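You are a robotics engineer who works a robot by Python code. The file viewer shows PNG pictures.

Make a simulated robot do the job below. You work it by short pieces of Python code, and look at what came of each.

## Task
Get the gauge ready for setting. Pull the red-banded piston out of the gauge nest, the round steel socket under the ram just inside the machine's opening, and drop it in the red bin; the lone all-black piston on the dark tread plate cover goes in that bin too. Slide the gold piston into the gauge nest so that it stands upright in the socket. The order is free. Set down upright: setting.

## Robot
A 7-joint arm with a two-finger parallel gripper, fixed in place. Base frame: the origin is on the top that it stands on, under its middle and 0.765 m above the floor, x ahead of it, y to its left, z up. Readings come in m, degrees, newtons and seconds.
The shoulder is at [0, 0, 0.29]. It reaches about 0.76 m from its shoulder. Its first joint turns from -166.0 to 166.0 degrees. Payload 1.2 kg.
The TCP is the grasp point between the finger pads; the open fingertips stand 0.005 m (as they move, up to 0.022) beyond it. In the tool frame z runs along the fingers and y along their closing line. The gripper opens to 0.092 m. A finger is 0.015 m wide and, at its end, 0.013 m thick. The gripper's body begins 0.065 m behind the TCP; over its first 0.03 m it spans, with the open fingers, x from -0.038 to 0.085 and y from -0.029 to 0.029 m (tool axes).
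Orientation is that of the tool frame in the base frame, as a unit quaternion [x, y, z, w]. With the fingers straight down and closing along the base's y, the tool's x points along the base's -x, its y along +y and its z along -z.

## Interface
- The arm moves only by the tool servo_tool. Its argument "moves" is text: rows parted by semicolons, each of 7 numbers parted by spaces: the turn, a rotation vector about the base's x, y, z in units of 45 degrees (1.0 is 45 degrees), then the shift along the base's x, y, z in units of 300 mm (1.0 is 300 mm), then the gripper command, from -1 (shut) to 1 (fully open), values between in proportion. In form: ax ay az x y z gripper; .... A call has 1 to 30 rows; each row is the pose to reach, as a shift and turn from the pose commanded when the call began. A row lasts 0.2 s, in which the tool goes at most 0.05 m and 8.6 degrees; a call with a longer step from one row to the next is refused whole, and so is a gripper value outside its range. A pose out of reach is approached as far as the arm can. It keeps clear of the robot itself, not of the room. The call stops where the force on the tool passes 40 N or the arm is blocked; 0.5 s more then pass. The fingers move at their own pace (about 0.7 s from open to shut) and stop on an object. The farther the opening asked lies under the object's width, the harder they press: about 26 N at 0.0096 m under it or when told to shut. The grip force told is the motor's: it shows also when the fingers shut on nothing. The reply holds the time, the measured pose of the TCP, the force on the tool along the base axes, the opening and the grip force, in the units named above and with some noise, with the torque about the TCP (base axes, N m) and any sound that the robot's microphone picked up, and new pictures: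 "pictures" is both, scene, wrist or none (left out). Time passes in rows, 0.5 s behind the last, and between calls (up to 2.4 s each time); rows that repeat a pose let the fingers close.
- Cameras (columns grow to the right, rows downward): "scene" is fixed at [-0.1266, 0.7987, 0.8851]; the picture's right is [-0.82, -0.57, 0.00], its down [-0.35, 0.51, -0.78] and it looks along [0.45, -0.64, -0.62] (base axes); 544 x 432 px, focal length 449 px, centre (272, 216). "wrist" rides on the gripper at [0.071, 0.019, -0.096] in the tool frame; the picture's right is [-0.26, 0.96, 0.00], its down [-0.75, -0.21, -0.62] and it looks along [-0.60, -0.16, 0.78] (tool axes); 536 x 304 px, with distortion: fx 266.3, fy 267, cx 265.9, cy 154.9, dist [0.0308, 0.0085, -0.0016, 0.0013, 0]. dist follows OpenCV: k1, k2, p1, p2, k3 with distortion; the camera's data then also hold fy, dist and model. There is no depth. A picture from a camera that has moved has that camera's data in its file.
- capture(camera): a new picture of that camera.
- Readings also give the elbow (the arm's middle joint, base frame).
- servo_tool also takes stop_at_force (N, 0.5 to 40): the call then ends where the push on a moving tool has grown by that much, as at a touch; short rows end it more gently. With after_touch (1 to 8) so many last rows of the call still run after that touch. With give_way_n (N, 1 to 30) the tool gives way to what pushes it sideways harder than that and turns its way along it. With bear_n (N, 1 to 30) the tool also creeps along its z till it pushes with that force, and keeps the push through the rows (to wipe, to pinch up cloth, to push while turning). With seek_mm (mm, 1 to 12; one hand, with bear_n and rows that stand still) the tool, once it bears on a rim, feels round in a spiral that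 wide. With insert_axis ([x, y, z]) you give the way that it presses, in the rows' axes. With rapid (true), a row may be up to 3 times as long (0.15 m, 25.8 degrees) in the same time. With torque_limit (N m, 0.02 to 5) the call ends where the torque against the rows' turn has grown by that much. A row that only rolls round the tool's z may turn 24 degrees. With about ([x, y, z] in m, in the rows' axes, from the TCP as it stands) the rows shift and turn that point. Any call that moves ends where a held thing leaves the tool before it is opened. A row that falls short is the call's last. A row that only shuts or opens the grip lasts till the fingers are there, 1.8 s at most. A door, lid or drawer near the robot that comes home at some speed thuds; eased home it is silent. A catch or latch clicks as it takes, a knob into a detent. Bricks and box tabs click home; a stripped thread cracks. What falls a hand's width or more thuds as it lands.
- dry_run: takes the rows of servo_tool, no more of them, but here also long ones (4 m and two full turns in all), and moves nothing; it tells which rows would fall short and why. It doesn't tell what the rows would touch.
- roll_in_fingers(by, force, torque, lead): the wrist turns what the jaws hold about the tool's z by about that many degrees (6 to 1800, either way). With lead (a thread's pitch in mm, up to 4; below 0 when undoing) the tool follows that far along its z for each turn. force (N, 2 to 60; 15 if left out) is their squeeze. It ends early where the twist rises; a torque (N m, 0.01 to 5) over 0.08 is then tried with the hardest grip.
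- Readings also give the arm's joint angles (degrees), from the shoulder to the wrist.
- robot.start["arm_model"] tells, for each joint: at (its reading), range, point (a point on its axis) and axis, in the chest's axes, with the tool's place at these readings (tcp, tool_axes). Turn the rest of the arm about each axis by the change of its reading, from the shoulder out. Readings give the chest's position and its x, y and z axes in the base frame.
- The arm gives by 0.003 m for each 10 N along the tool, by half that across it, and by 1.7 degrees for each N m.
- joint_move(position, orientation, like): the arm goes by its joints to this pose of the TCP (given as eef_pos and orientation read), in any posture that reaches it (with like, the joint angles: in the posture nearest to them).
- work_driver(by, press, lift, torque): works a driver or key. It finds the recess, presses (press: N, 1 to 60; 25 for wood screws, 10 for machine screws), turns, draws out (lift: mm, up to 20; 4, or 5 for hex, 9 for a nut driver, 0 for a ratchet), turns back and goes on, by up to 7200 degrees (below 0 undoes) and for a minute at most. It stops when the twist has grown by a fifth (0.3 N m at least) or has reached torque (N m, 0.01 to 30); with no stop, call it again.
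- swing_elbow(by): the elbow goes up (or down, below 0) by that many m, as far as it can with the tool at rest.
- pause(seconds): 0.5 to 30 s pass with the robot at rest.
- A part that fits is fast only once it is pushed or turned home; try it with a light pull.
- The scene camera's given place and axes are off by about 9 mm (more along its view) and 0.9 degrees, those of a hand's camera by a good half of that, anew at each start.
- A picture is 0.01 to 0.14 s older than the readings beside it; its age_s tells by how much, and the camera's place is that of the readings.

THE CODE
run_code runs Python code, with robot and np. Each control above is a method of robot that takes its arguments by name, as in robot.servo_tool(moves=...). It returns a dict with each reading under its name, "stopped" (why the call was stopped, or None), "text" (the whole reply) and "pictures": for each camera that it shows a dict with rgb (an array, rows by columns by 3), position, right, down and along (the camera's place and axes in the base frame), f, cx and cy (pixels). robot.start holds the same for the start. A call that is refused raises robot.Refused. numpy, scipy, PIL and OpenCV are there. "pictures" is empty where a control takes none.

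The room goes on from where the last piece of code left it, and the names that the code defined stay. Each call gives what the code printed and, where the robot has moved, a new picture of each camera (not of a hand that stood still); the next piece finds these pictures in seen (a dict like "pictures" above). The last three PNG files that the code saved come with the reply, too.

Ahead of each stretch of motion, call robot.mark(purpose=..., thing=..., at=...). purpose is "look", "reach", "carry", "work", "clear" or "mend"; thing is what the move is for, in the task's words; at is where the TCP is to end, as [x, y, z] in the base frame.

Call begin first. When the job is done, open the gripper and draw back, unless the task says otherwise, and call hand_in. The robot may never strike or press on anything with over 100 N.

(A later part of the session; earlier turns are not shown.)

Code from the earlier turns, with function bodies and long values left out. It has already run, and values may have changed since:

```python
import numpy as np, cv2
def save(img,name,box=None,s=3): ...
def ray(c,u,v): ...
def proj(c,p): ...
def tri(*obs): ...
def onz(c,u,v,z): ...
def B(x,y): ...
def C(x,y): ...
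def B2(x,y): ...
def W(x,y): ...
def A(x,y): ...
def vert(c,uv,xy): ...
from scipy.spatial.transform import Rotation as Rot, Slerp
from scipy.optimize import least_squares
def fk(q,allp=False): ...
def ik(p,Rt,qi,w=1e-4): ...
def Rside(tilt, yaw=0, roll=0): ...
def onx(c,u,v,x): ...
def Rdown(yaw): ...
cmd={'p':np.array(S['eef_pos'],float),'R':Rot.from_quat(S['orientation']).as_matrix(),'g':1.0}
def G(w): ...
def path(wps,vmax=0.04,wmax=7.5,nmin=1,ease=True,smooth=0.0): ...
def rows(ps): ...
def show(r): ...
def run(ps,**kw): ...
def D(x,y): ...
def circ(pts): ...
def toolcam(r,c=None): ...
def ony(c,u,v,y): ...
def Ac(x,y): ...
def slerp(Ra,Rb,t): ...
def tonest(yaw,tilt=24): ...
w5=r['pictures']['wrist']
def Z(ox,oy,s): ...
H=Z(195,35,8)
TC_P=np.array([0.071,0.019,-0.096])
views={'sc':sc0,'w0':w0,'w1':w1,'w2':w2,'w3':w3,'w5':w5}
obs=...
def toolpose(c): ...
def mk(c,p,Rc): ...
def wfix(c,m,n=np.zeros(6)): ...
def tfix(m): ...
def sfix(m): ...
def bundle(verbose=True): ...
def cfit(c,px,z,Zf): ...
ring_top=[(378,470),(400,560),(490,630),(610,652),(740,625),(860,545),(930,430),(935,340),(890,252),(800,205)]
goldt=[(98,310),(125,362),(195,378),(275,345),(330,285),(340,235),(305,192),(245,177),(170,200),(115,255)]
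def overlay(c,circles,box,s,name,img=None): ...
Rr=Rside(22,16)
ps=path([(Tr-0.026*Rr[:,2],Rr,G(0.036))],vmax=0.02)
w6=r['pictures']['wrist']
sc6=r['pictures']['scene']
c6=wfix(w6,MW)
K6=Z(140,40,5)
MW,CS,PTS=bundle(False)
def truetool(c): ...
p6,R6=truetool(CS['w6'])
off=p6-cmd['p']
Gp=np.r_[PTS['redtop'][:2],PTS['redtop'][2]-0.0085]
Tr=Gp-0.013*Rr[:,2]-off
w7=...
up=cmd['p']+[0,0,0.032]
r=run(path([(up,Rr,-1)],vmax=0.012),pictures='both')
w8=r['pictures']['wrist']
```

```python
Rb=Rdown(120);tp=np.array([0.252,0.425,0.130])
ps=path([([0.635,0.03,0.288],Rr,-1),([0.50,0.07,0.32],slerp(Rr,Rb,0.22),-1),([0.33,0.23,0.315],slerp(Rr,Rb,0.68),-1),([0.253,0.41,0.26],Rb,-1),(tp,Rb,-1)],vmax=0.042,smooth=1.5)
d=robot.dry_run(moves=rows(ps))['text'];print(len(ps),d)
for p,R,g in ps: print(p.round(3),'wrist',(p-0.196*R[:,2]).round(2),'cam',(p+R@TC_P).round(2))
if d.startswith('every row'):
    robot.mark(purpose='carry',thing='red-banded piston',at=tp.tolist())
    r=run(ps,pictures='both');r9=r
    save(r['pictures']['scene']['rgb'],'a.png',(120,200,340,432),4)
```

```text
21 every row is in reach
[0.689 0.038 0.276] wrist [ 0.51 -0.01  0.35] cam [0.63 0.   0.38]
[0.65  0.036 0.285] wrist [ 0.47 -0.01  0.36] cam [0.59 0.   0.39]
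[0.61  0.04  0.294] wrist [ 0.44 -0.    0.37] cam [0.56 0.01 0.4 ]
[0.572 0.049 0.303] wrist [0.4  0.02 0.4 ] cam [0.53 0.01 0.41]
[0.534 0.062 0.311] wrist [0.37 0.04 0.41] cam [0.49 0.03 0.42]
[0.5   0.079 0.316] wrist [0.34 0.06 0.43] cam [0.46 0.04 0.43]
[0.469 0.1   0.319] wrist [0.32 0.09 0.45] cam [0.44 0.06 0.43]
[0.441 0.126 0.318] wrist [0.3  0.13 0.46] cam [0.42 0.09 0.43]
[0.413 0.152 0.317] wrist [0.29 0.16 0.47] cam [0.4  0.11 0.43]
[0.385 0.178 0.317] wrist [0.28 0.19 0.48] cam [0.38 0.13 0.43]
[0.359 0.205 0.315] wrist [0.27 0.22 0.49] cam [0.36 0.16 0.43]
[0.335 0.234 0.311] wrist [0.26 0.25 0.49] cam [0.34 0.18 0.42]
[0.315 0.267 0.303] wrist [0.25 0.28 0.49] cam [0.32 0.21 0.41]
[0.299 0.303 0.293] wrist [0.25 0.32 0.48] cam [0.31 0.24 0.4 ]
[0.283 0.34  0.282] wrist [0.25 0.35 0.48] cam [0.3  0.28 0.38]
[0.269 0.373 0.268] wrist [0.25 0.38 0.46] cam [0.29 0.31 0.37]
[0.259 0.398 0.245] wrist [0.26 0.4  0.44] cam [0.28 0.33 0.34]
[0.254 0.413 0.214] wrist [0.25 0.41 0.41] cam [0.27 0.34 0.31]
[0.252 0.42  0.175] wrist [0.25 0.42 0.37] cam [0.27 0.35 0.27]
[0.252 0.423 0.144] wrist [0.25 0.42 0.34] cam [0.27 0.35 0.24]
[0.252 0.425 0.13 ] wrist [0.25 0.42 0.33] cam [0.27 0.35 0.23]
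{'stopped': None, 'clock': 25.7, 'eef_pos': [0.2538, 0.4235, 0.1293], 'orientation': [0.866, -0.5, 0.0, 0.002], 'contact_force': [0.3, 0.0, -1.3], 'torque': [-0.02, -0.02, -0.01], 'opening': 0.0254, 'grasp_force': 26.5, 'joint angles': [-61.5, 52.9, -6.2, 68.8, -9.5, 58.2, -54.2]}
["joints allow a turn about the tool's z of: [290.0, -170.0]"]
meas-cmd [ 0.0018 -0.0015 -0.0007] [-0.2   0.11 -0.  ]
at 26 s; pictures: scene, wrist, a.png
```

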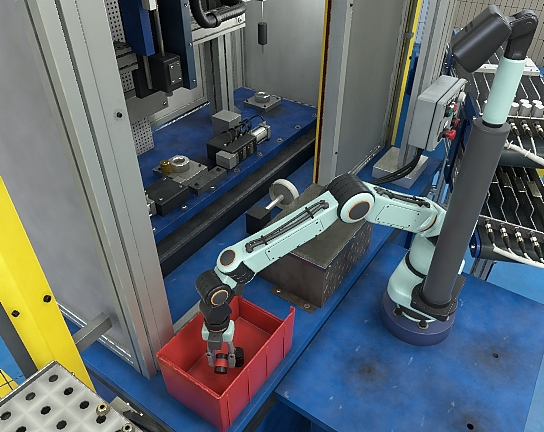

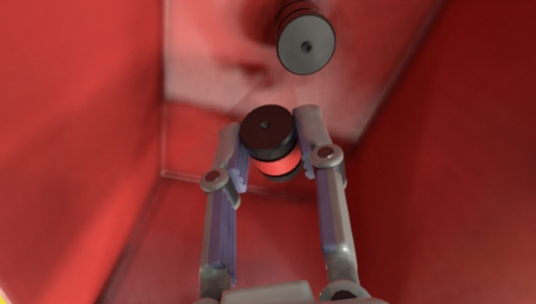

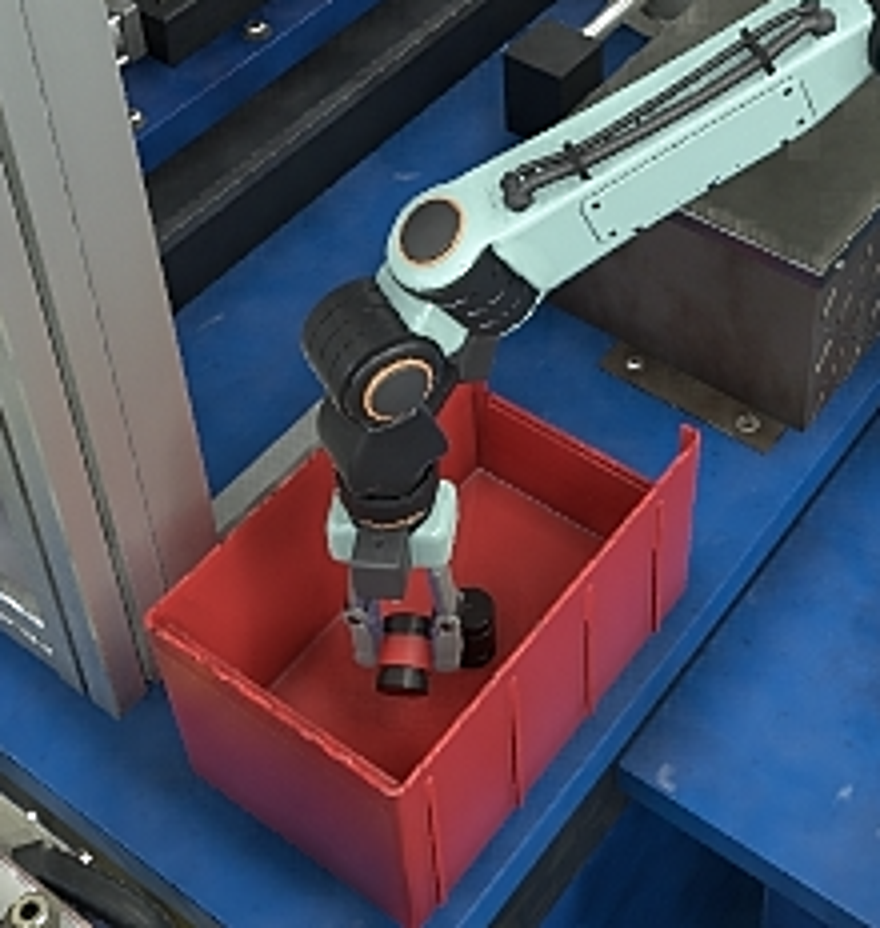

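```python
Rg=Rside(16,6);Gg=np.r_[PTS['goldtop'][:2],0.2297];off=np.array([0.0006,-0.0008,-0.0014])
Tg=Gg-0.0135*Rg[:,2]-off
pre=Tg-0.030*Rg[:,2]+[0,0,0.006]
g=G(0.046);R0=cmd['R']
robot.mark(purpose='clear',thing='red-banded piston',at=[0.253,0.41,0.255])
r=run([(cmd['p'],cmd['R'],g)],pictures='wrist');save(r['pictures']['wrist']['rgb'],'b.png',None,1.5)
ps=path([([0.253,0.412,0.255],R0,g),([0.335,0.24,0.315],slerp(R0,Rg,0.33),g),([0.50,0.10,0.31],slerp(R0,Rg,0.8),g),(pre-0.06*Rg[:,2]+[0,0,0.008],Rg,G(0.04)),(pre,Rg,G(0.04))],vmax=0.042,smooth=1.5)
d=robot.dry_run(moves=rows(ps+[(Tg,Rg,0)]))['text'];print(len(ps),d)
for p,R,g_ in ps: print(p.round(3),'wrist',(p-0.196*R[:,2]).round(2),'cam',(p+R@TC_P).round(2))
if d.startswith('every row'):
    robot.mark(purpose='reach',thing='gold piston',at=Tg.round(3).tolist())
    r=run(ps,pictures='both');r10=r;w10=r['pictures']['wrist']
    c10=wfix(w10,MW)
    overlay(c10,[(*PTS['goldtop'][:2],0.2302,0.0128,(0,255,0)),(0.7235,0.0438,0.2178,0.028,(0,255,255))],(180,40,420,240),5,'a.png')
    save(r['pictures']['scene']['rgb'],'c.png',(145,115,285,215),8)
```

```text
{'stopped': None, 'clock': 26.3, 'eef_pos': [0.2538, 0.4236, 0.1293], 'orientation': [0.866, -0.5, 0.0, 0.002], 'contact_force': [-0.6, -0.9, 0.3], 'torque': [0.02, -0.01, 0.0], 'opening': 0.0455, 'grasp_force': 0.0, 'joint angles': [-61.5, 52.9, -6.2, 68.8, -9.5, 58.2, -54.2]}
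['mean force: [-0.01, 0.0, -0.91]', "joints allow a turn about the tool's z of: [290.0, -170.0]"]
meas-cmd [ 0.0018 -0.0014 -0.0007] [-0.2   0.11 -0.  ]
21 every row is in reach
[0.252 0.423 0.152] wrist [0.25 0.42 0.35] cam [0.27 0.35 0.25]
[0.252 0.419 0.191] wrist [0.25 0.42 0.39] cam [0.27 0.35 0.29]
[0.256 0.409 0.226] wrist [0.26 0.41 0.42] cam [0.27 0.34 0.32]
[0.264 0.391 0.252] wrist [0.26 0.39 0.45] cam [0.28 0.32 0.35]
[0.276 0.364 0.271] wrist [0.25 0.37 0.47] cam [0.29 0.3  0.37]
[0.292 0.33  0.284] wrist [0.25 0.35 0.48] cam [0.3  0.27 0.39]
[0.308 0.296 0.296] wrist [0.25 0.32 0.48] cam [0.31 0.24 0.4 ]
[0.327 0.264 0.305] wrist [0.26 0.29 0.49] cam [0.33 0.21 0.42]
[0.347 0.235 0.311] wrist [0.26 0.26 0.48] cam [0.34 0.19 0.42]
[0.371 0.21  0.314] wrist [0.27 0.24 0.48] cam [0.36 0.17 0.43]
[0.397 0.188 0.313] wrist [0.28 0.21 0.47] cam [0.38 0.15 0.43]
[0.423 0.166 0.312] wrist [0.29 0.19 0.45] cam [0.39 0.13 0.43]
[0.449 0.144 0.312] wrist [0.3  0.16 0.44] cam [0.41 0.11 0.42]
[0.476 0.123 0.31 ] wrist [0.32 0.14 0.42] cam [0.43 0.09 0.42]
[0.506 0.106 0.306] wrist [0.34 0.11 0.4 ] cam [0.45 0.08 0.41]
[0.54  0.094 0.299] wrist [0.36 0.09 0.38] cam [0.48 0.07 0.4 ]
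[0.577 0.087 0.289] wrist [0.39 0.08 0.36] cam [0.51 0.06 0.39]
[0.614 0.082 0.278] wrist [0.43 0.07 0.34] cam [0.55 0.06 0.37]
[0.652 0.079 0.266] wrist [0.46 0.06 0.32] cam [0.58 0.05 0.36]
[0.679 0.081 0.255] wrist [0.49 0.06 0.31] cam [0.61 0.05 0.35]
[0.692 0.082 0.249] wrist [0.5  0.06 0.3 ] cam [0.62 0.06 0.34]
{'stopped': None, 'clock': 31.4, 'eef_pos': [0.693, 0.0798, 0.2461], 'orientation': [0.799, 0.041, 0.599, -0.031], 'contact_force': [-0.2, -0.4, 0.5], 'torque': [0.0, -0.01, -0.02], 'opening': 0.0398, 'grasp_force': 0.0, 'joint angles': [-28.0, 66.6, -48.9, 62.5, -13.4, -18.3, -142.0]}
["joints allow a turn about the tool's z of: [360.0, -130.0]"]
meas-cmd [ 0.0012 -0.0026 -0.003 ] [-0.01  0.28 -0.11]
at 31 s; pictures: scene, wrist, b.png, a.png, c.png
```

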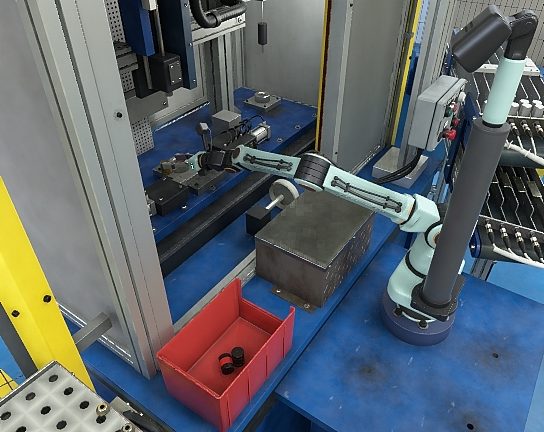

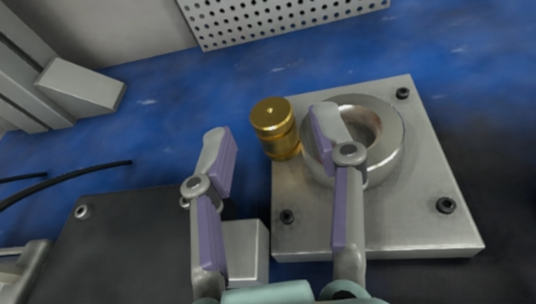

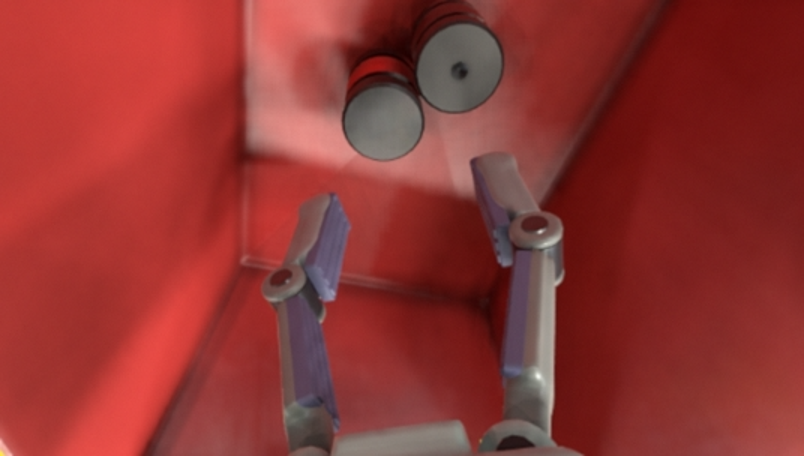

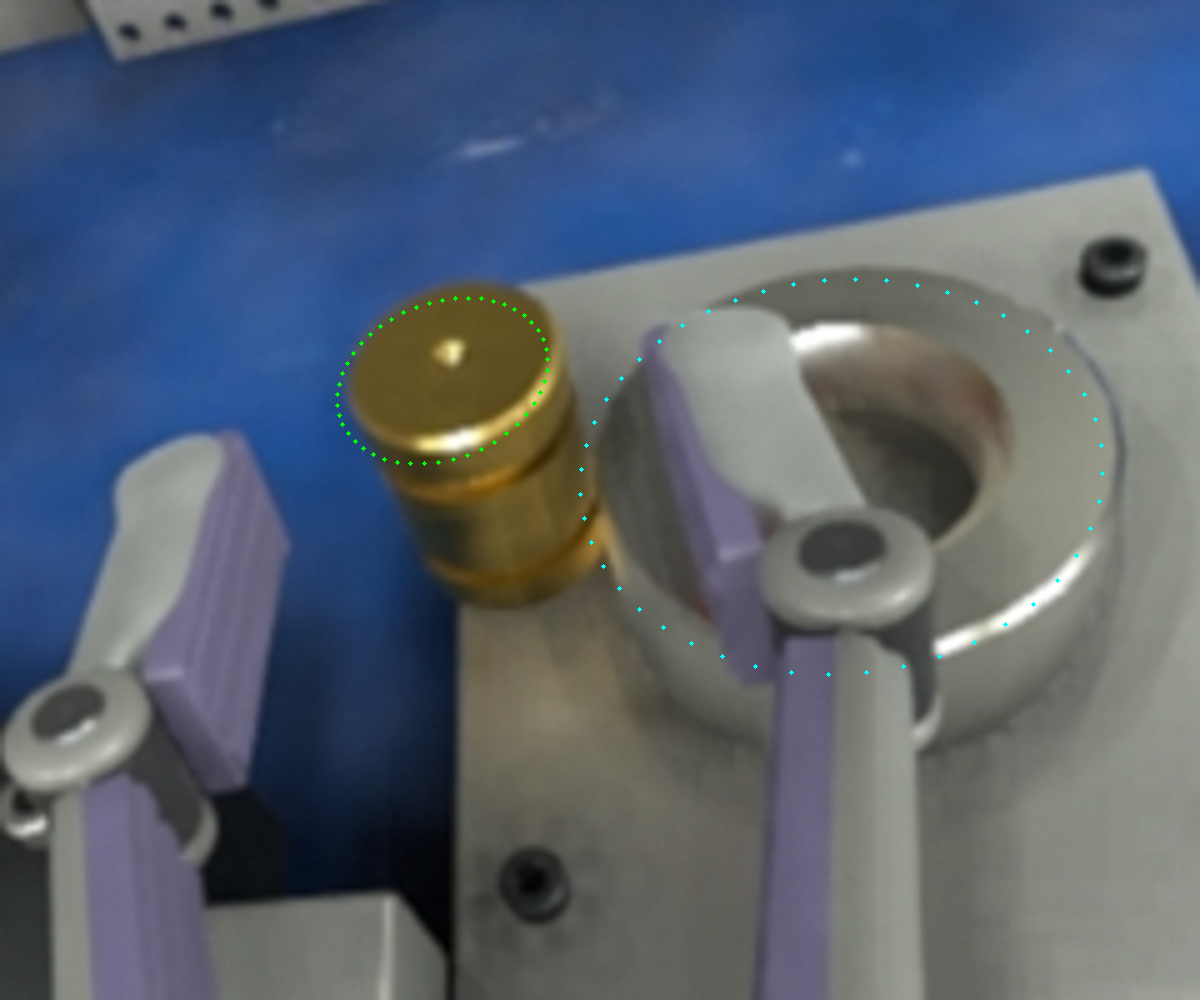

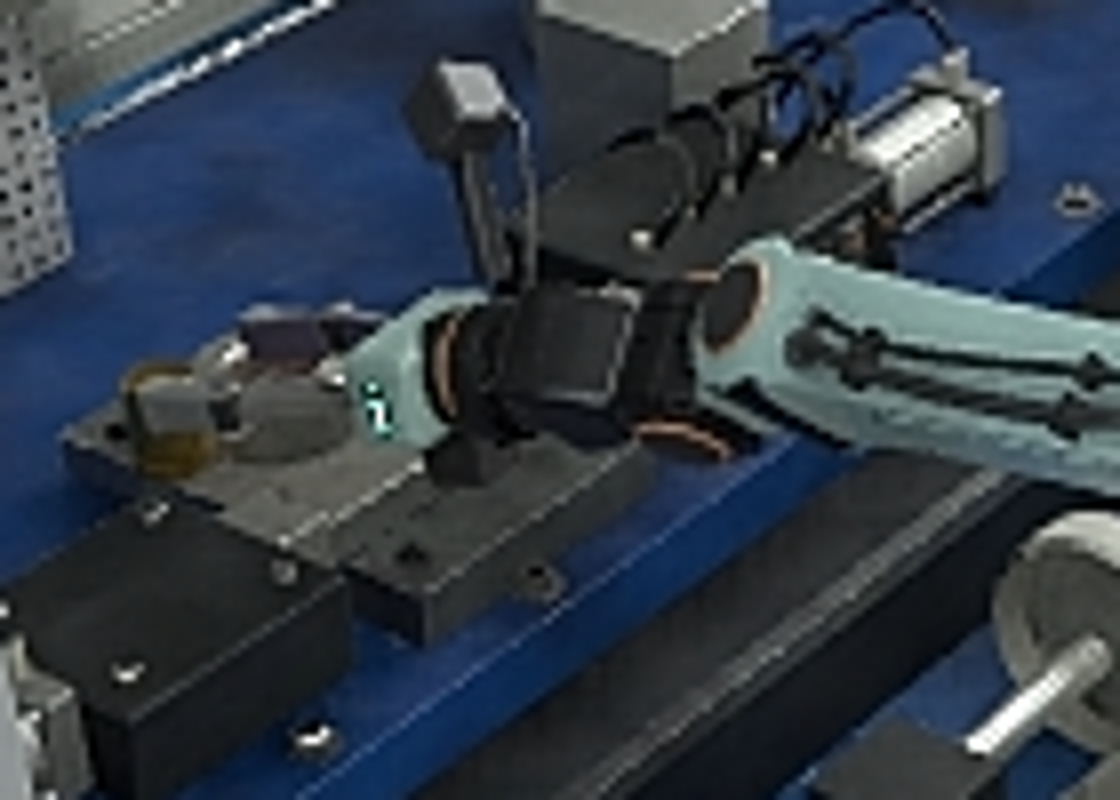

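```python
K10=Z(180,40,5)
views['w10']=w10;views['w7']=w7;views['w8']=w8
for n,uv in {'goldtop':K10(455,362),'bFR':K10(1113,266),'bNL':K10(535,885),'cFR':K10(1147,168),'bNR':(445.6,205.5),'cNR':(484.5,246.5)}.items(): obs[n]['w10']=uv
for n,uv in {'goldtop':(298,408),'bFR':(1081,366),'bFL':(474,371),'cFR':(1166,249),'cFL':(449,276)}.items(): obs[n]['w7']=K6(*uv)
for n,uv in {'bFR':(1068,493),'cFR':(1142,391)}.items(): obs[n]['w8']=K6(*uv)
MW,CS,PTS=bundle(True)
p10,R10=truetool(CS['w10']);off=p10-cmd['p'];print('off',off.round(4),np.degrees(Rot.from_matrix(R10@cmd['R'].T).as_rotvec()).round(2))
c10=CS['w10']
ring10=[(605,430),(650,350),(740,296),(860,265),(980,285),(1070,340),(1120,430),(1110,520),(1060,585),(960,642)]
bore10=[(800,328),(850,322),(920,337),(985,380),(1013,440),(998,495),(945,542)]
floor10=[(850,412),(920,425),(965,455),(977,485)]
gold10=[(350,390),(375,432),(430,450),(500,430),(548,385),(560,335),(530,295),(475,283),(410,300),(365,340)]
for z in (0.216,0.217,0.218,0.219): print(z,cfit(c10,ring10,z,K10),cfit(CS['w5'],ring_top,z,H),cfit(c10,bore10,z,K10))
for z in (0.2,0.203,0.206): print(z,cfit(c10,floor10,z,K10))
for z in (0.229,0.23,0.231): print(z,cfit(c10,gold10,z,K10),cfit(CS['w5'],goldt,z,H))
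save(w10['rgb'],'a.png',(240,60,500,270),5)
```

```text
0.0596 tip 1 -1 [-0.8  0.2]
0.0596 tip -1 -1 [-1.4 -0.9]
0.0596 base 1 -1 [ 2.1 -0. ]
0.0596 base -1 -1 [ 1.7 -0.4]
0.0596 tip 1 1 [ 2. -1.]
0.0596 tip -1 1 [ 1.6 -0.4]
0.0596 base 1 1 [-1.4  0.4]
0.0596 base -1 1 [-0.9  1.9]
0.0596 cap 1 -1 [0.  0.2]
0.0596 cap 1 1 [-0.5  0.1]
0.0259 base 1 -1 [ 1.5 -0.3]
0.0259 base -1 -1 [ 0.5 -0.6]
0.0259 base 1 1 [0.4 0.3]
0.0259 base -1 1 [-0.2  1.1]
0.0259 cap 1 -1 [-0.3  0. ]
0.0259 cap 1 1 [ 0.2 -0.2]
0.0259 tip 1 1 [ 2.  -1.5]
0.0259 tip 1 -1 [-2.1 -0.1]
redtop [0.7235 0.0432 0.2416] [[-0.3, -0.0], [0.0, 0.3], [0.2, 0.2], [-0.1, -0.0]]
goldtop [0.7332 0.0852 0.2321] [[-0.1, -0.3], [-0.1, 0.2], [0.2, 0.3], [0.1, 0.1], [-0.3, -0.1], [-0.0, -0.0]]
bNR [0.6823 0.0027 0.1973] [[0.0, 0.2], [-0.1, 0.2], [-0.0, 0.0]]
bNL [0.6829 0.0836 0.197 ] [[-0.1, -0.1], [-0.2, 0.1], [0.1, -0.1]]
bFR [0.7625 0.0031 0.1984] [[0.1, 0.2], [0.1, -0.2], [0.0, 0.0], [-0.2, 0.1], [0.1, -0.2], [0.1, 0.4]]
bFL [0.7624 0.0834 0.1987] [[0.1, 0.1], [-0.5, -0.1], [0.0, -0.0], [0.2, 0.1]]
cFR [ 0.7822 -0.0067  0.1957] [[0.2, -0.3], [0.2, -0.2], [-0.1, -0.2], [0.3, 0.3], [-0.1, 0.1], [-0.2, -0.1]]
cFL [0.7821 0.0933 0.1959] [[0.1, -0.1], [-0.3, 0.2], [0.3, -0.0], [-0.1, -0.1]]
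cNR [ 0.6627 -0.0068  0.1949] [[-0.1, -0.1], [0.1, -0.2], [0.0, -0.0]]
blk1 [0.6264 0.1357 0.2219] [[0.2, 0.1], [-0.1, -0.1], [-0.1, -0.1]]
blk2 [0.6863 0.1351 0.2217] [[0.0, 0.0], [-0.4, -0.4], [-0.2, -0.2]]
blk3 [0.6263 0.2062 0.2219] [[0.3, 0.2], [-0.0, -0.1]]
scr1 [0.5955 0.0507 0.1805] [[-0.2, 0.2], [0.1, 0.3], [0.1, 0.1], [0.4, 0.0], [-0.2, -0.0]]
scr2 [0.5968 0.1613 0.1804] [[-0.1, 0.2], [0.1, 0.4], [0.1, 0.2]]
scr0 [ 0.5958 -0.0599  0.1808] [[0.4, -0.1], [0.0, 0.0], [-0.0, -0.1], [-0.2, -0.2], [0.2, 0.2]]
cvFL [0.3675 0.1626 0.1953] [[-0.3, -0.1], [0.1, -1.2], [-1.0, 0.2]]
cvFR [ 0.3666 -0.1064  0.198 ] [[0.0, -0.5], [0.0, 0.1], [0.0, 0.1], [0.0, -0.1], [0.0, -0.1]]
cvNL [0.1783 0.1627 0.196 ] [[-0.3, -0.1], [0.0, -0.1]]
blacktop [ 0.2726 -0.0568  0.2332] [[0.0, -0.1], [-0.0, 0.1], [0.3, 0.3]]
wrist [ 0.0008 -0.0024  0.0015] [-0.27 -0.03  0.29] scene [ 0.0058  0.0008 -0.0008] [-0.38 -0.11 -0.13] fing [0.0072 0.0343 0.0153 0.0204 0.0091 0.0093 0.0393 0.0009]
[[-0.0004  0.0003  0.0003  0.0002 -0.0004  0.0005]
 [ 0.0002 -0.0014 -0.0002 -0.0002  0.0002 -0.0008]
 [ 0.0008  0.0004  0.0004  0.0002 -0.0005  0.0002]
 [-0.0003 -0.     -0.0004  0.0001  0.0003 -0.0001]
 [-0.0005 -0.0001  0.0005  0.0002 -0.0003  0.0007]
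 [ 0.0009 -0.0003  0.     -0.0005 -0.0003 -0.0002]
 [-0.0003  0.0014 -0.0004  0.0005  0.0006 -0.0003]
 [ 0.0007 -0.0006  0.0001 -0.0001 -0.0001 -0.0002]
 [-0.0009  0.0003 -0.0004  0.0002  0.0004  0.    ]]
off [ 0.002  -0.0021 -0.0015] [ 0.05  0.23 -0.14]
0.216 (array([0.7252, 0.0427, 0.0284]), np.float64(0.0005)) (array([0.7253, 0.0443, 0.0284]), np.float64(0.0004)) (array([0.726 , 0.0437, 0.0185]), np.float64(0.0004))
0.217 (array([0.7244, 0.0428, 0.0282]), np.float64(0.0005)) (array([0.7244, 0.0441, 0.0282]), np.float64(0.0003)) (array([0.7251, 0.0437, 0.0183]), np.float64(0.0003))
0.218 (array([0.7236, 0.0429, 0.028 ]), np.float64(0.0005)) (array([0.7236, 0.0438, 0.028 ]), np.float64(0.0003)) (array([0.7244, 0.0439, 0.0182]), np.float64(0.0003))
0.219 (array([0.7228, 0.043 , 0.0278]), np.float64(0.0005)) (array([0.7227, 0.0435, 0.0279]), np.float64(0.0003)) (array([0.7235, 0.044 , 0.0181]), np.float64(0.0003))
0.2 (array([0.7285, 0.0412, 0.0147]), np.float64(0.0002))
0.203 (array([0.7263, 0.0417, 0.0146]), np.float64(0.0002))
0.206 (array([0.7244, 0.0418, 0.014 ]), np.float64(0.0003))
0.229 (array([0.7361, 0.086 , 0.013 ]), np.float64(0.0002)) (array([0.7365, 0.087 , 0.013 ]), np.float64(0.0003))
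0.23 (array([0.7351, 0.0858, 0.0129]), np.float64(0.0003)) (array([0.7355, 0.0864, 0.0129]), np.float64(0.0003))
0.231 (array([0.7342, 0.0855, 0.0128]), np.float64(0.0002)) (array([0.7345, 0.0859, 0.0128]), np.float64(0.0003))
at 31 s; pictures: a.png
```

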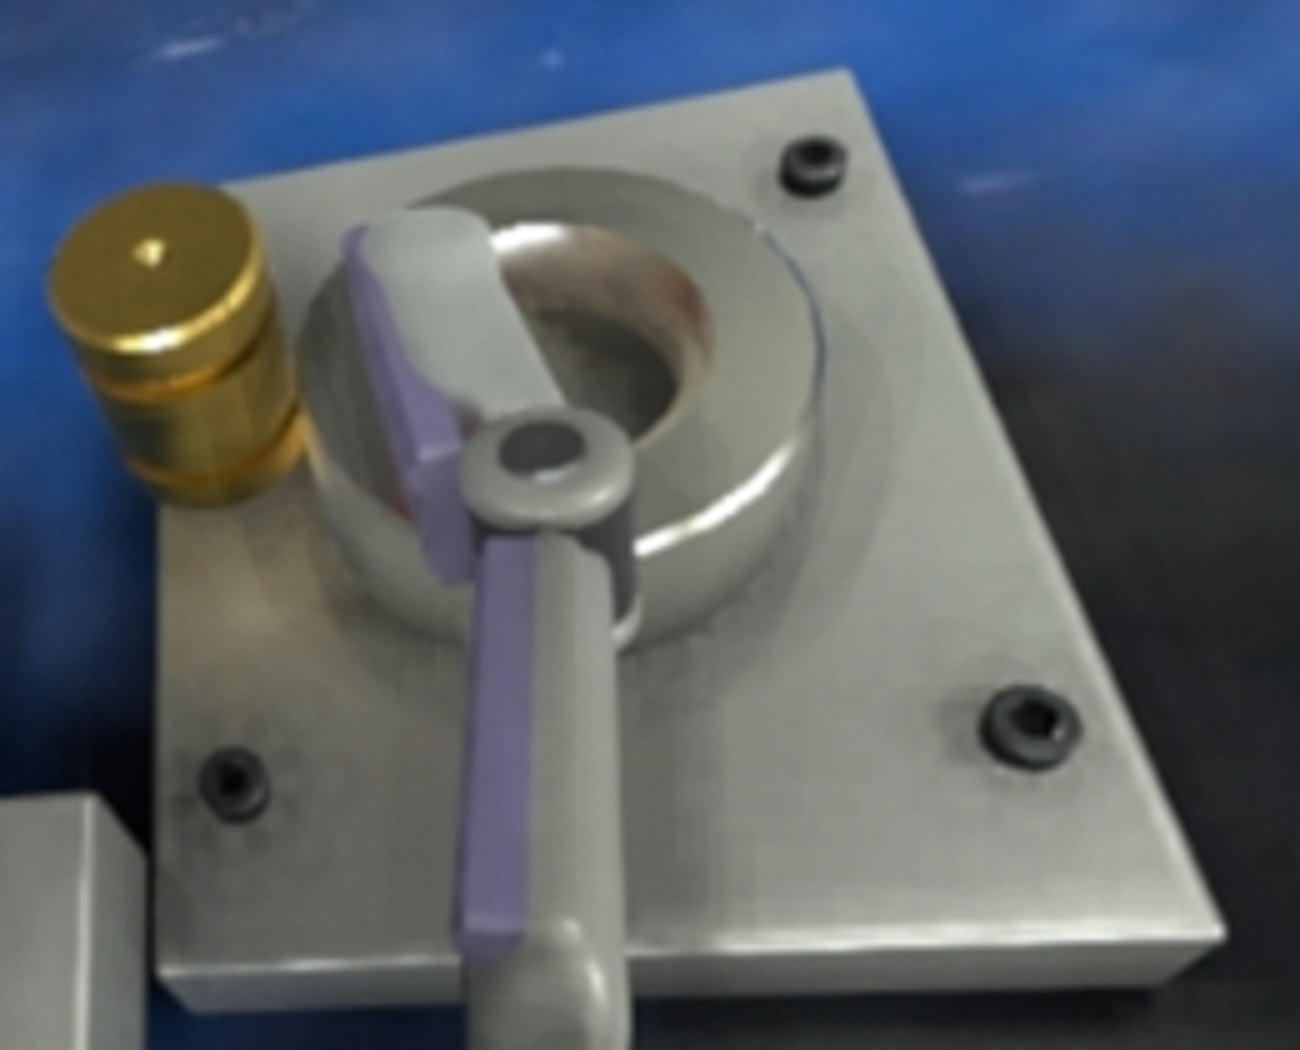

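```python
Gg=np.array([0.7334,0.0853,0.2310]);Tg=Gg-0.0125*Rg[:,2]-off
print(Tg,cmd['p'])
robot.mark(purpose='reach',thing='gold piston',at=Tg.round(3).tolist())
r=run(path([(Tg,Rg,G(0.038))],vmax=0.012),stop_at_force=4,pictures='wrist')
w11=r['pictures']['wrist'];save(w11['rgb'],'b.png',(180,60,420,240),5)
if r['stopped'] is None:
    r=run([(Tg,Rg,-1)],pictures='both')
    w12=r['pictures']['wrist'];r12=r
    save(w12['rgb'],'a.png',(180,60,460,280),5)
    save(r['pictures']['scene']['rgb'],'c.png',(145,115,285,215),8)
```

```text
[0.71948276 0.08616465 0.23599495] [0.6917856  0.0823957  0.24909022]
{'stopped': None, 'clock': 33.2, 'eef_pos': [0.7202, 0.0868, 0.2354], 'orientation': [0.799, 0.042, 0.599, -0.031], 'contact_force': [0.9, -0.1, 1.0], 'torque': [0.0, 0.01, 0.0], 'opening': 0.0376, 'grasp_force': 0.0, 'joint angles': [-22.6, 73.5, -47.2, 46.7, -11.8, -11.4, -138.9]}
["joints allow a turn about the tool's z of: [360.0, -130.0]"]
meas-cmd [ 0.0007  0.0006 -0.0006] [-0.07  0.28 -0.02]
{'stopped': None, 'clock': 33.9, 'eef_pos': [0.7202, 0.0867, 0.2356], 'orientation': [0.799, 0.041, 0.599, -0.031], 'contact_force': [-0.8, 0.2, 0.0], 'torque': [0.0, -0.01, -0.04], 'opening': 0.0255, 'grasp_force': 26.0, 'joint angles': [-22.6, 73.5, -47.2, 46.7, -11.8, -11.4, -138.9]}
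['mean force: [-0.04, -0.07, 0.43]', "joints allow a turn about the tool's z of: [360.0, -130.0]"]
meas-cmd [ 0.0007  0.0005 -0.0004] [-0.01  0.28 -0.11]
at 34 s; pictures: scene, wrist, b.png, a.png, c.png
```

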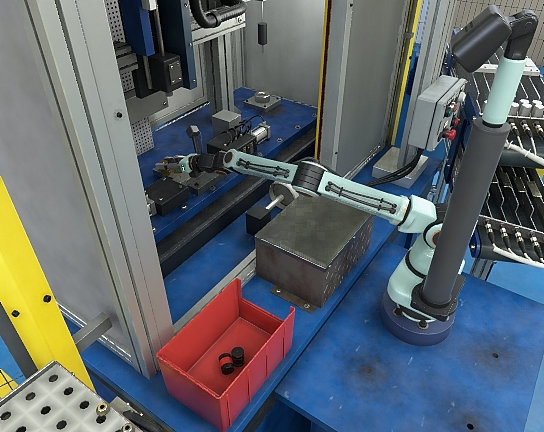

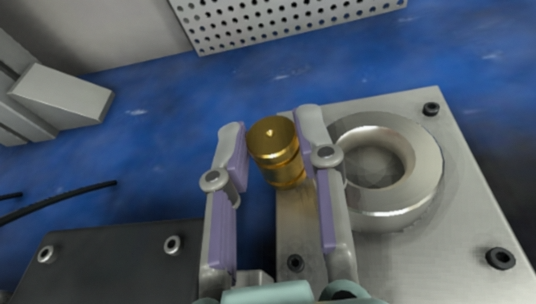

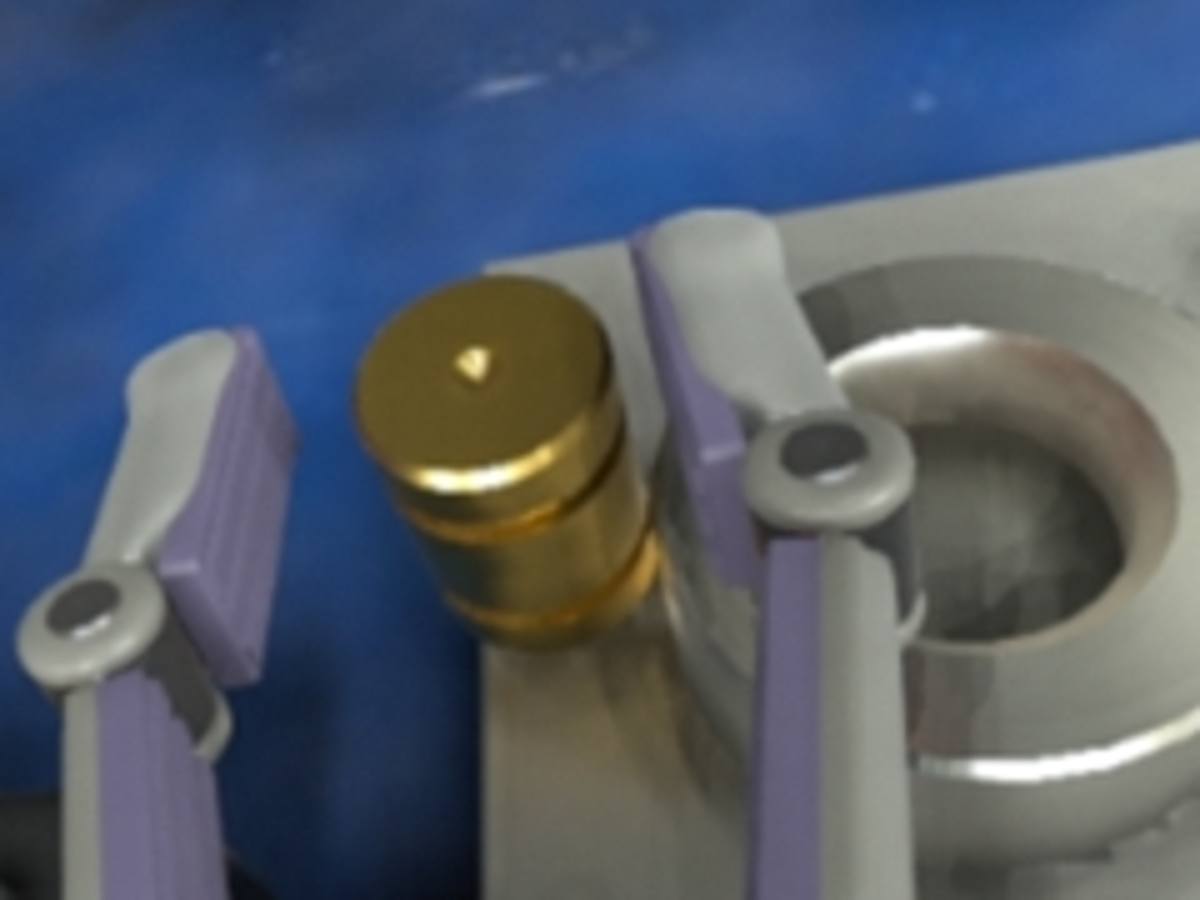

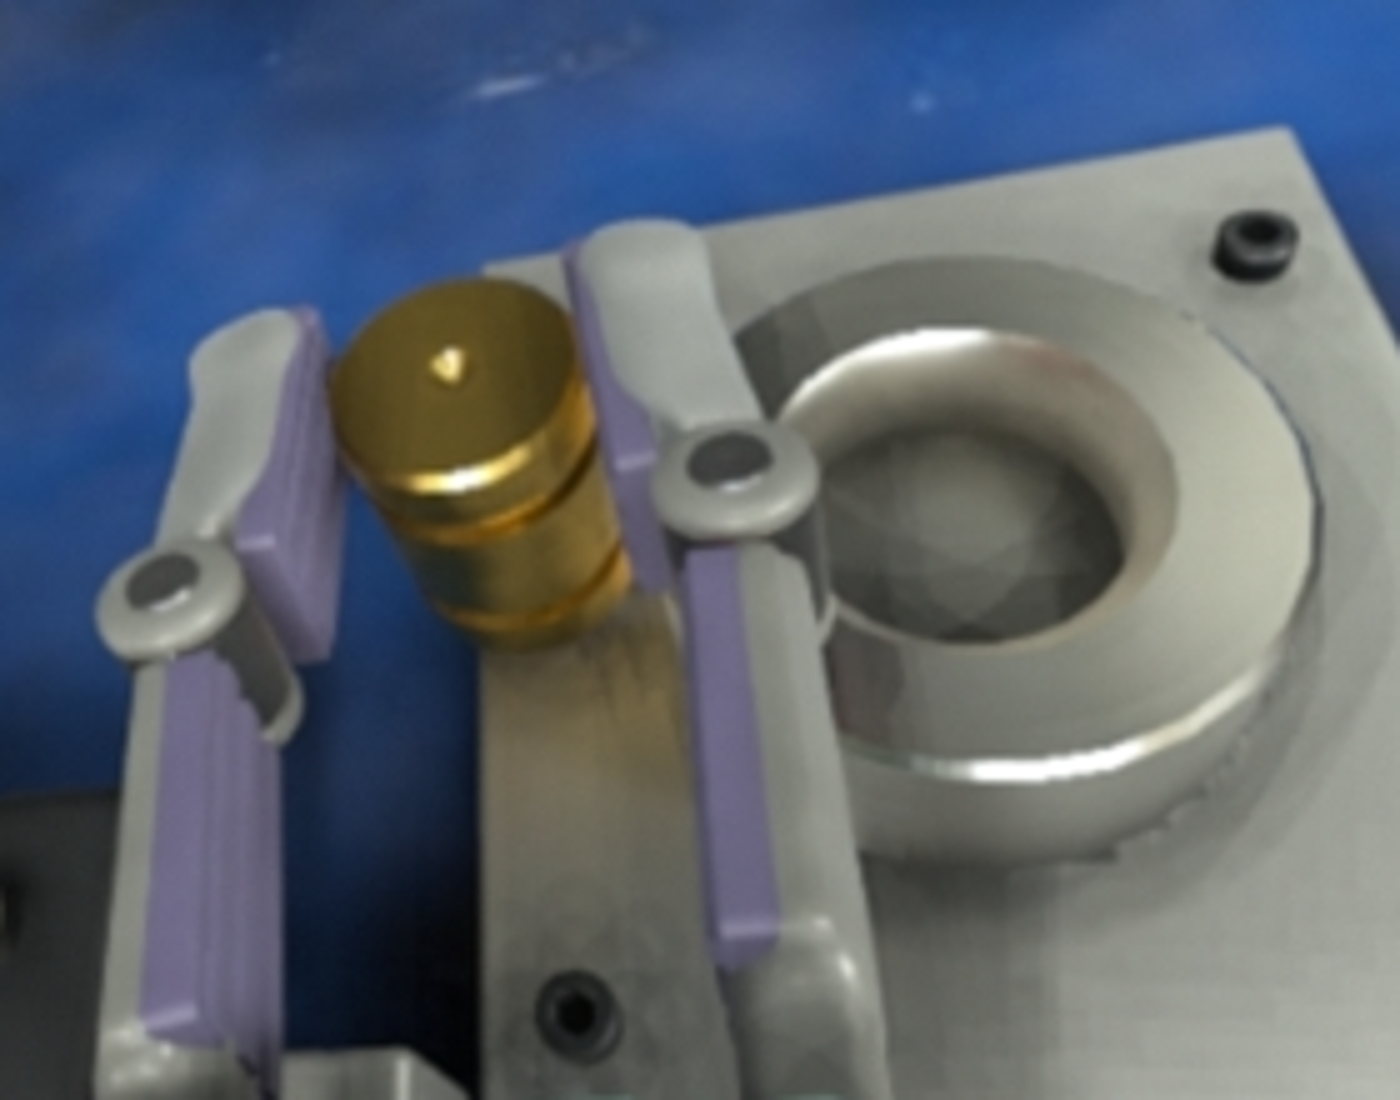

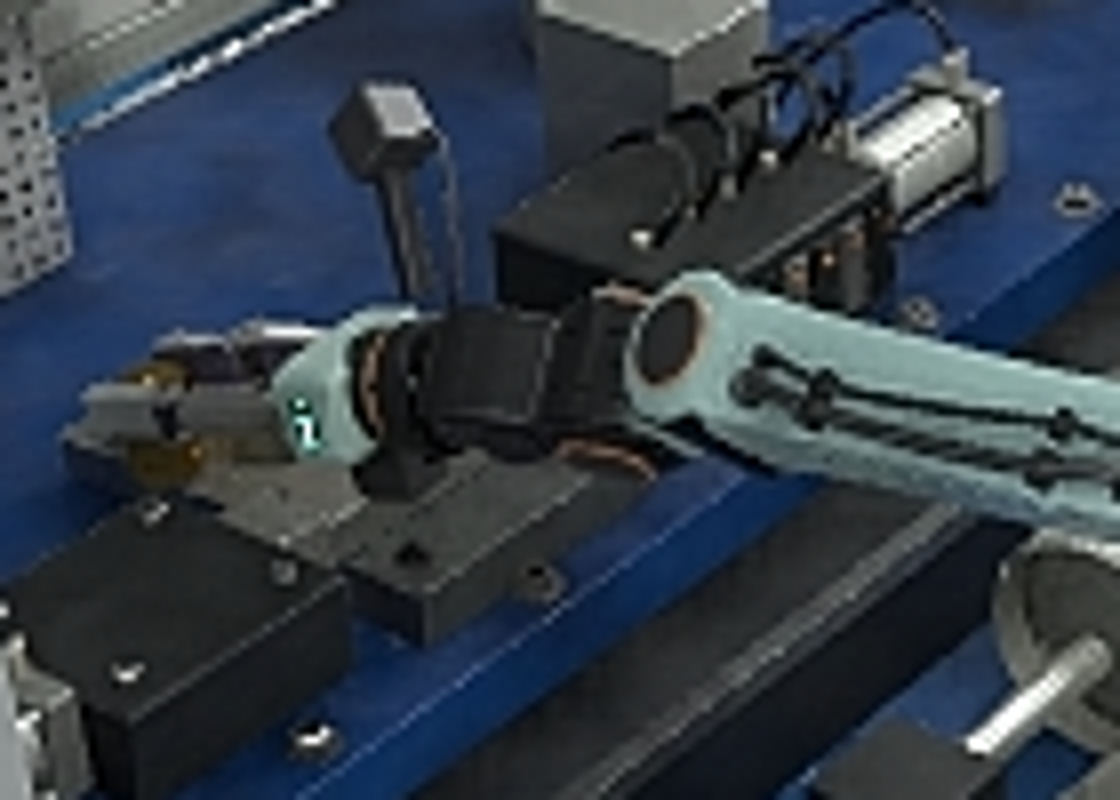

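```python
K12=Z(180,60,5)
def pnp(w,ob,verbose=True):
    def f(n):
        c=wfix(w,MW,n);return np.concatenate([(proj(c,PTS[k])-np.array(uv))/0.4 for k,uv in ob.items()]+[n[:3]/0.0015,n[3:]/0.002])
    r=least_squares(f,np.zeros(6),x_scale=0.001)
    if verbose: print('pnp',r.x.round(4),(r.fun[:-6]*0.4).round(1))
    return wfix(w,MW,r.x)
c12=pnp(w12,{'bFR':K12(1256,246),'bNL':K12(579,1015),'cFR':K12(1287,127),'cFL':K12(484,264),'bNR':(500.5,258.5)})
gold12=[(331,395),(350,445),(400,480),(460,482),(530,455),(580,400),(583,345),(555,298),(480,278),(410,295),(355,340)]
bore12=[(780,412),(840,355),(950,328),(1050,342),(1130,390),(1175,465),(1165,560),(1100,620),(1000,652),(900,640)]
ring12=[(745,330),(850,275),(970,255),(1100,278),(1220,340),(1300,440),(1316,540),(1285,635),(1190,720),(1050,768),(920,765)]
floor12=[(830,460),(900,430),(980,428),(1060,455),(1115,510),(1125,550)]
g12=cfit(c12,gold12,0.2315,K12);print('gold',g12,'bore',cfit(c12,bore12,0.220,K12),'ring',cfit(c12,ring12,0.2192,K12),'floor',cfit(c12,floor12,0.2055,K12))
p12,R12=truetool(c12);print('off',(p12-cmd['p']).round(4))
gt=np.r_[g12[0][:2],0.232];g_tool=R12.T@(gt-p12);print('gold top in tool',g_tool.round(4))
overlay(c12,[(*gt[:2],0.2315,0.0128,(0,255,0)),(*gt[:2],0.196,0.0128,(0,255,0)),(0.7226,0.0432,0.22,0.0178,(0,255,255))],(180,60,460,280),5,'a.png')
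NEST=np.array([0.7226,0.0432])
d=np.r_[NEST-gt[:2],0];P0=cmd['p'].copy();print(d)
ps=path([(P0+[0,0,0.037],Rg,-1),(P0+d+[0,0,0.037],Rg,-1),(P0+d+[0,0,0.032],Rg,-1)],vmax=0.014,smooth=0.6)
for p,R,g in ps: print((p-P0).round(4))
robot.mark(purpose='carry',thing='gold piston',at=(P0+d+[0,0,0.0095]).round(3).tolist())
r=run(ps,pictures='both');w13=r['pictures']['wrist'];r13=r
save(w13['rgb'],'b.png',(160,70,400,280),5)
save(r['pictures']['scene']['rgb'],'c.png',(145,125,225,195),12)
```

```text
pnp [-0.0007  0.     -0.0018 -0.0002  0.     -0.    ] [ 0.  -0.   0.2 -0.1  0.5  0.1 -0.6  0.4 -0.2 -0.1]
gold (array([0.734 , 0.0876, 0.0126]), np.float64(0.0003)) bore (array([0.7229, 0.0433, 0.0176]), np.float64(0.0002)) ring (array([0.7227, 0.0433, 0.0275]), np.float64(0.0002)) floor (array([0.7231, 0.0434, 0.016 ]), np.float64(0.0003))
off [ 0.0024  0.0003 -0.0017]
gold top in tool [0.0011 0.0001 0.0123]
[-0.0114 -0.0444  0.    ]
[0.     0.     0.0073]
[0.     0.     0.0205]
[-0.0002 -0.001   0.0327]
[-0.0025 -0.0096  0.037 ]
[-0.0057 -0.0224  0.037 ]
[-0.009  -0.0352  0.037 ]
[-0.0111 -0.0433  0.0355]
[-0.0114 -0.0444  0.032 ]
{'stopped': None, 'clock': 36.1, 'eef_pos': [0.7096, 0.0431, 0.2662], 'orientation': [0.799, 0.041, 0.599, -0.03], 'contact_force': [-1.0, 0.1, -1.5], 'torque': [0.03, 0.0, 0.03], 'opening': 0.0255, 'grasp_force': 25.9, 'joint angles': [-21.0, 67.6, -50.3, 54.3, -18.8, -15.5, -142.1]}
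["joints allow a turn about the tool's z of: [360.0, -130.0]"]
meas-cmd [ 0.0015  0.0013 -0.0018] [-0.1   0.28 -0.18]
at 36 s; pictures: scene, wrist, a.png, b.png, c.png
```

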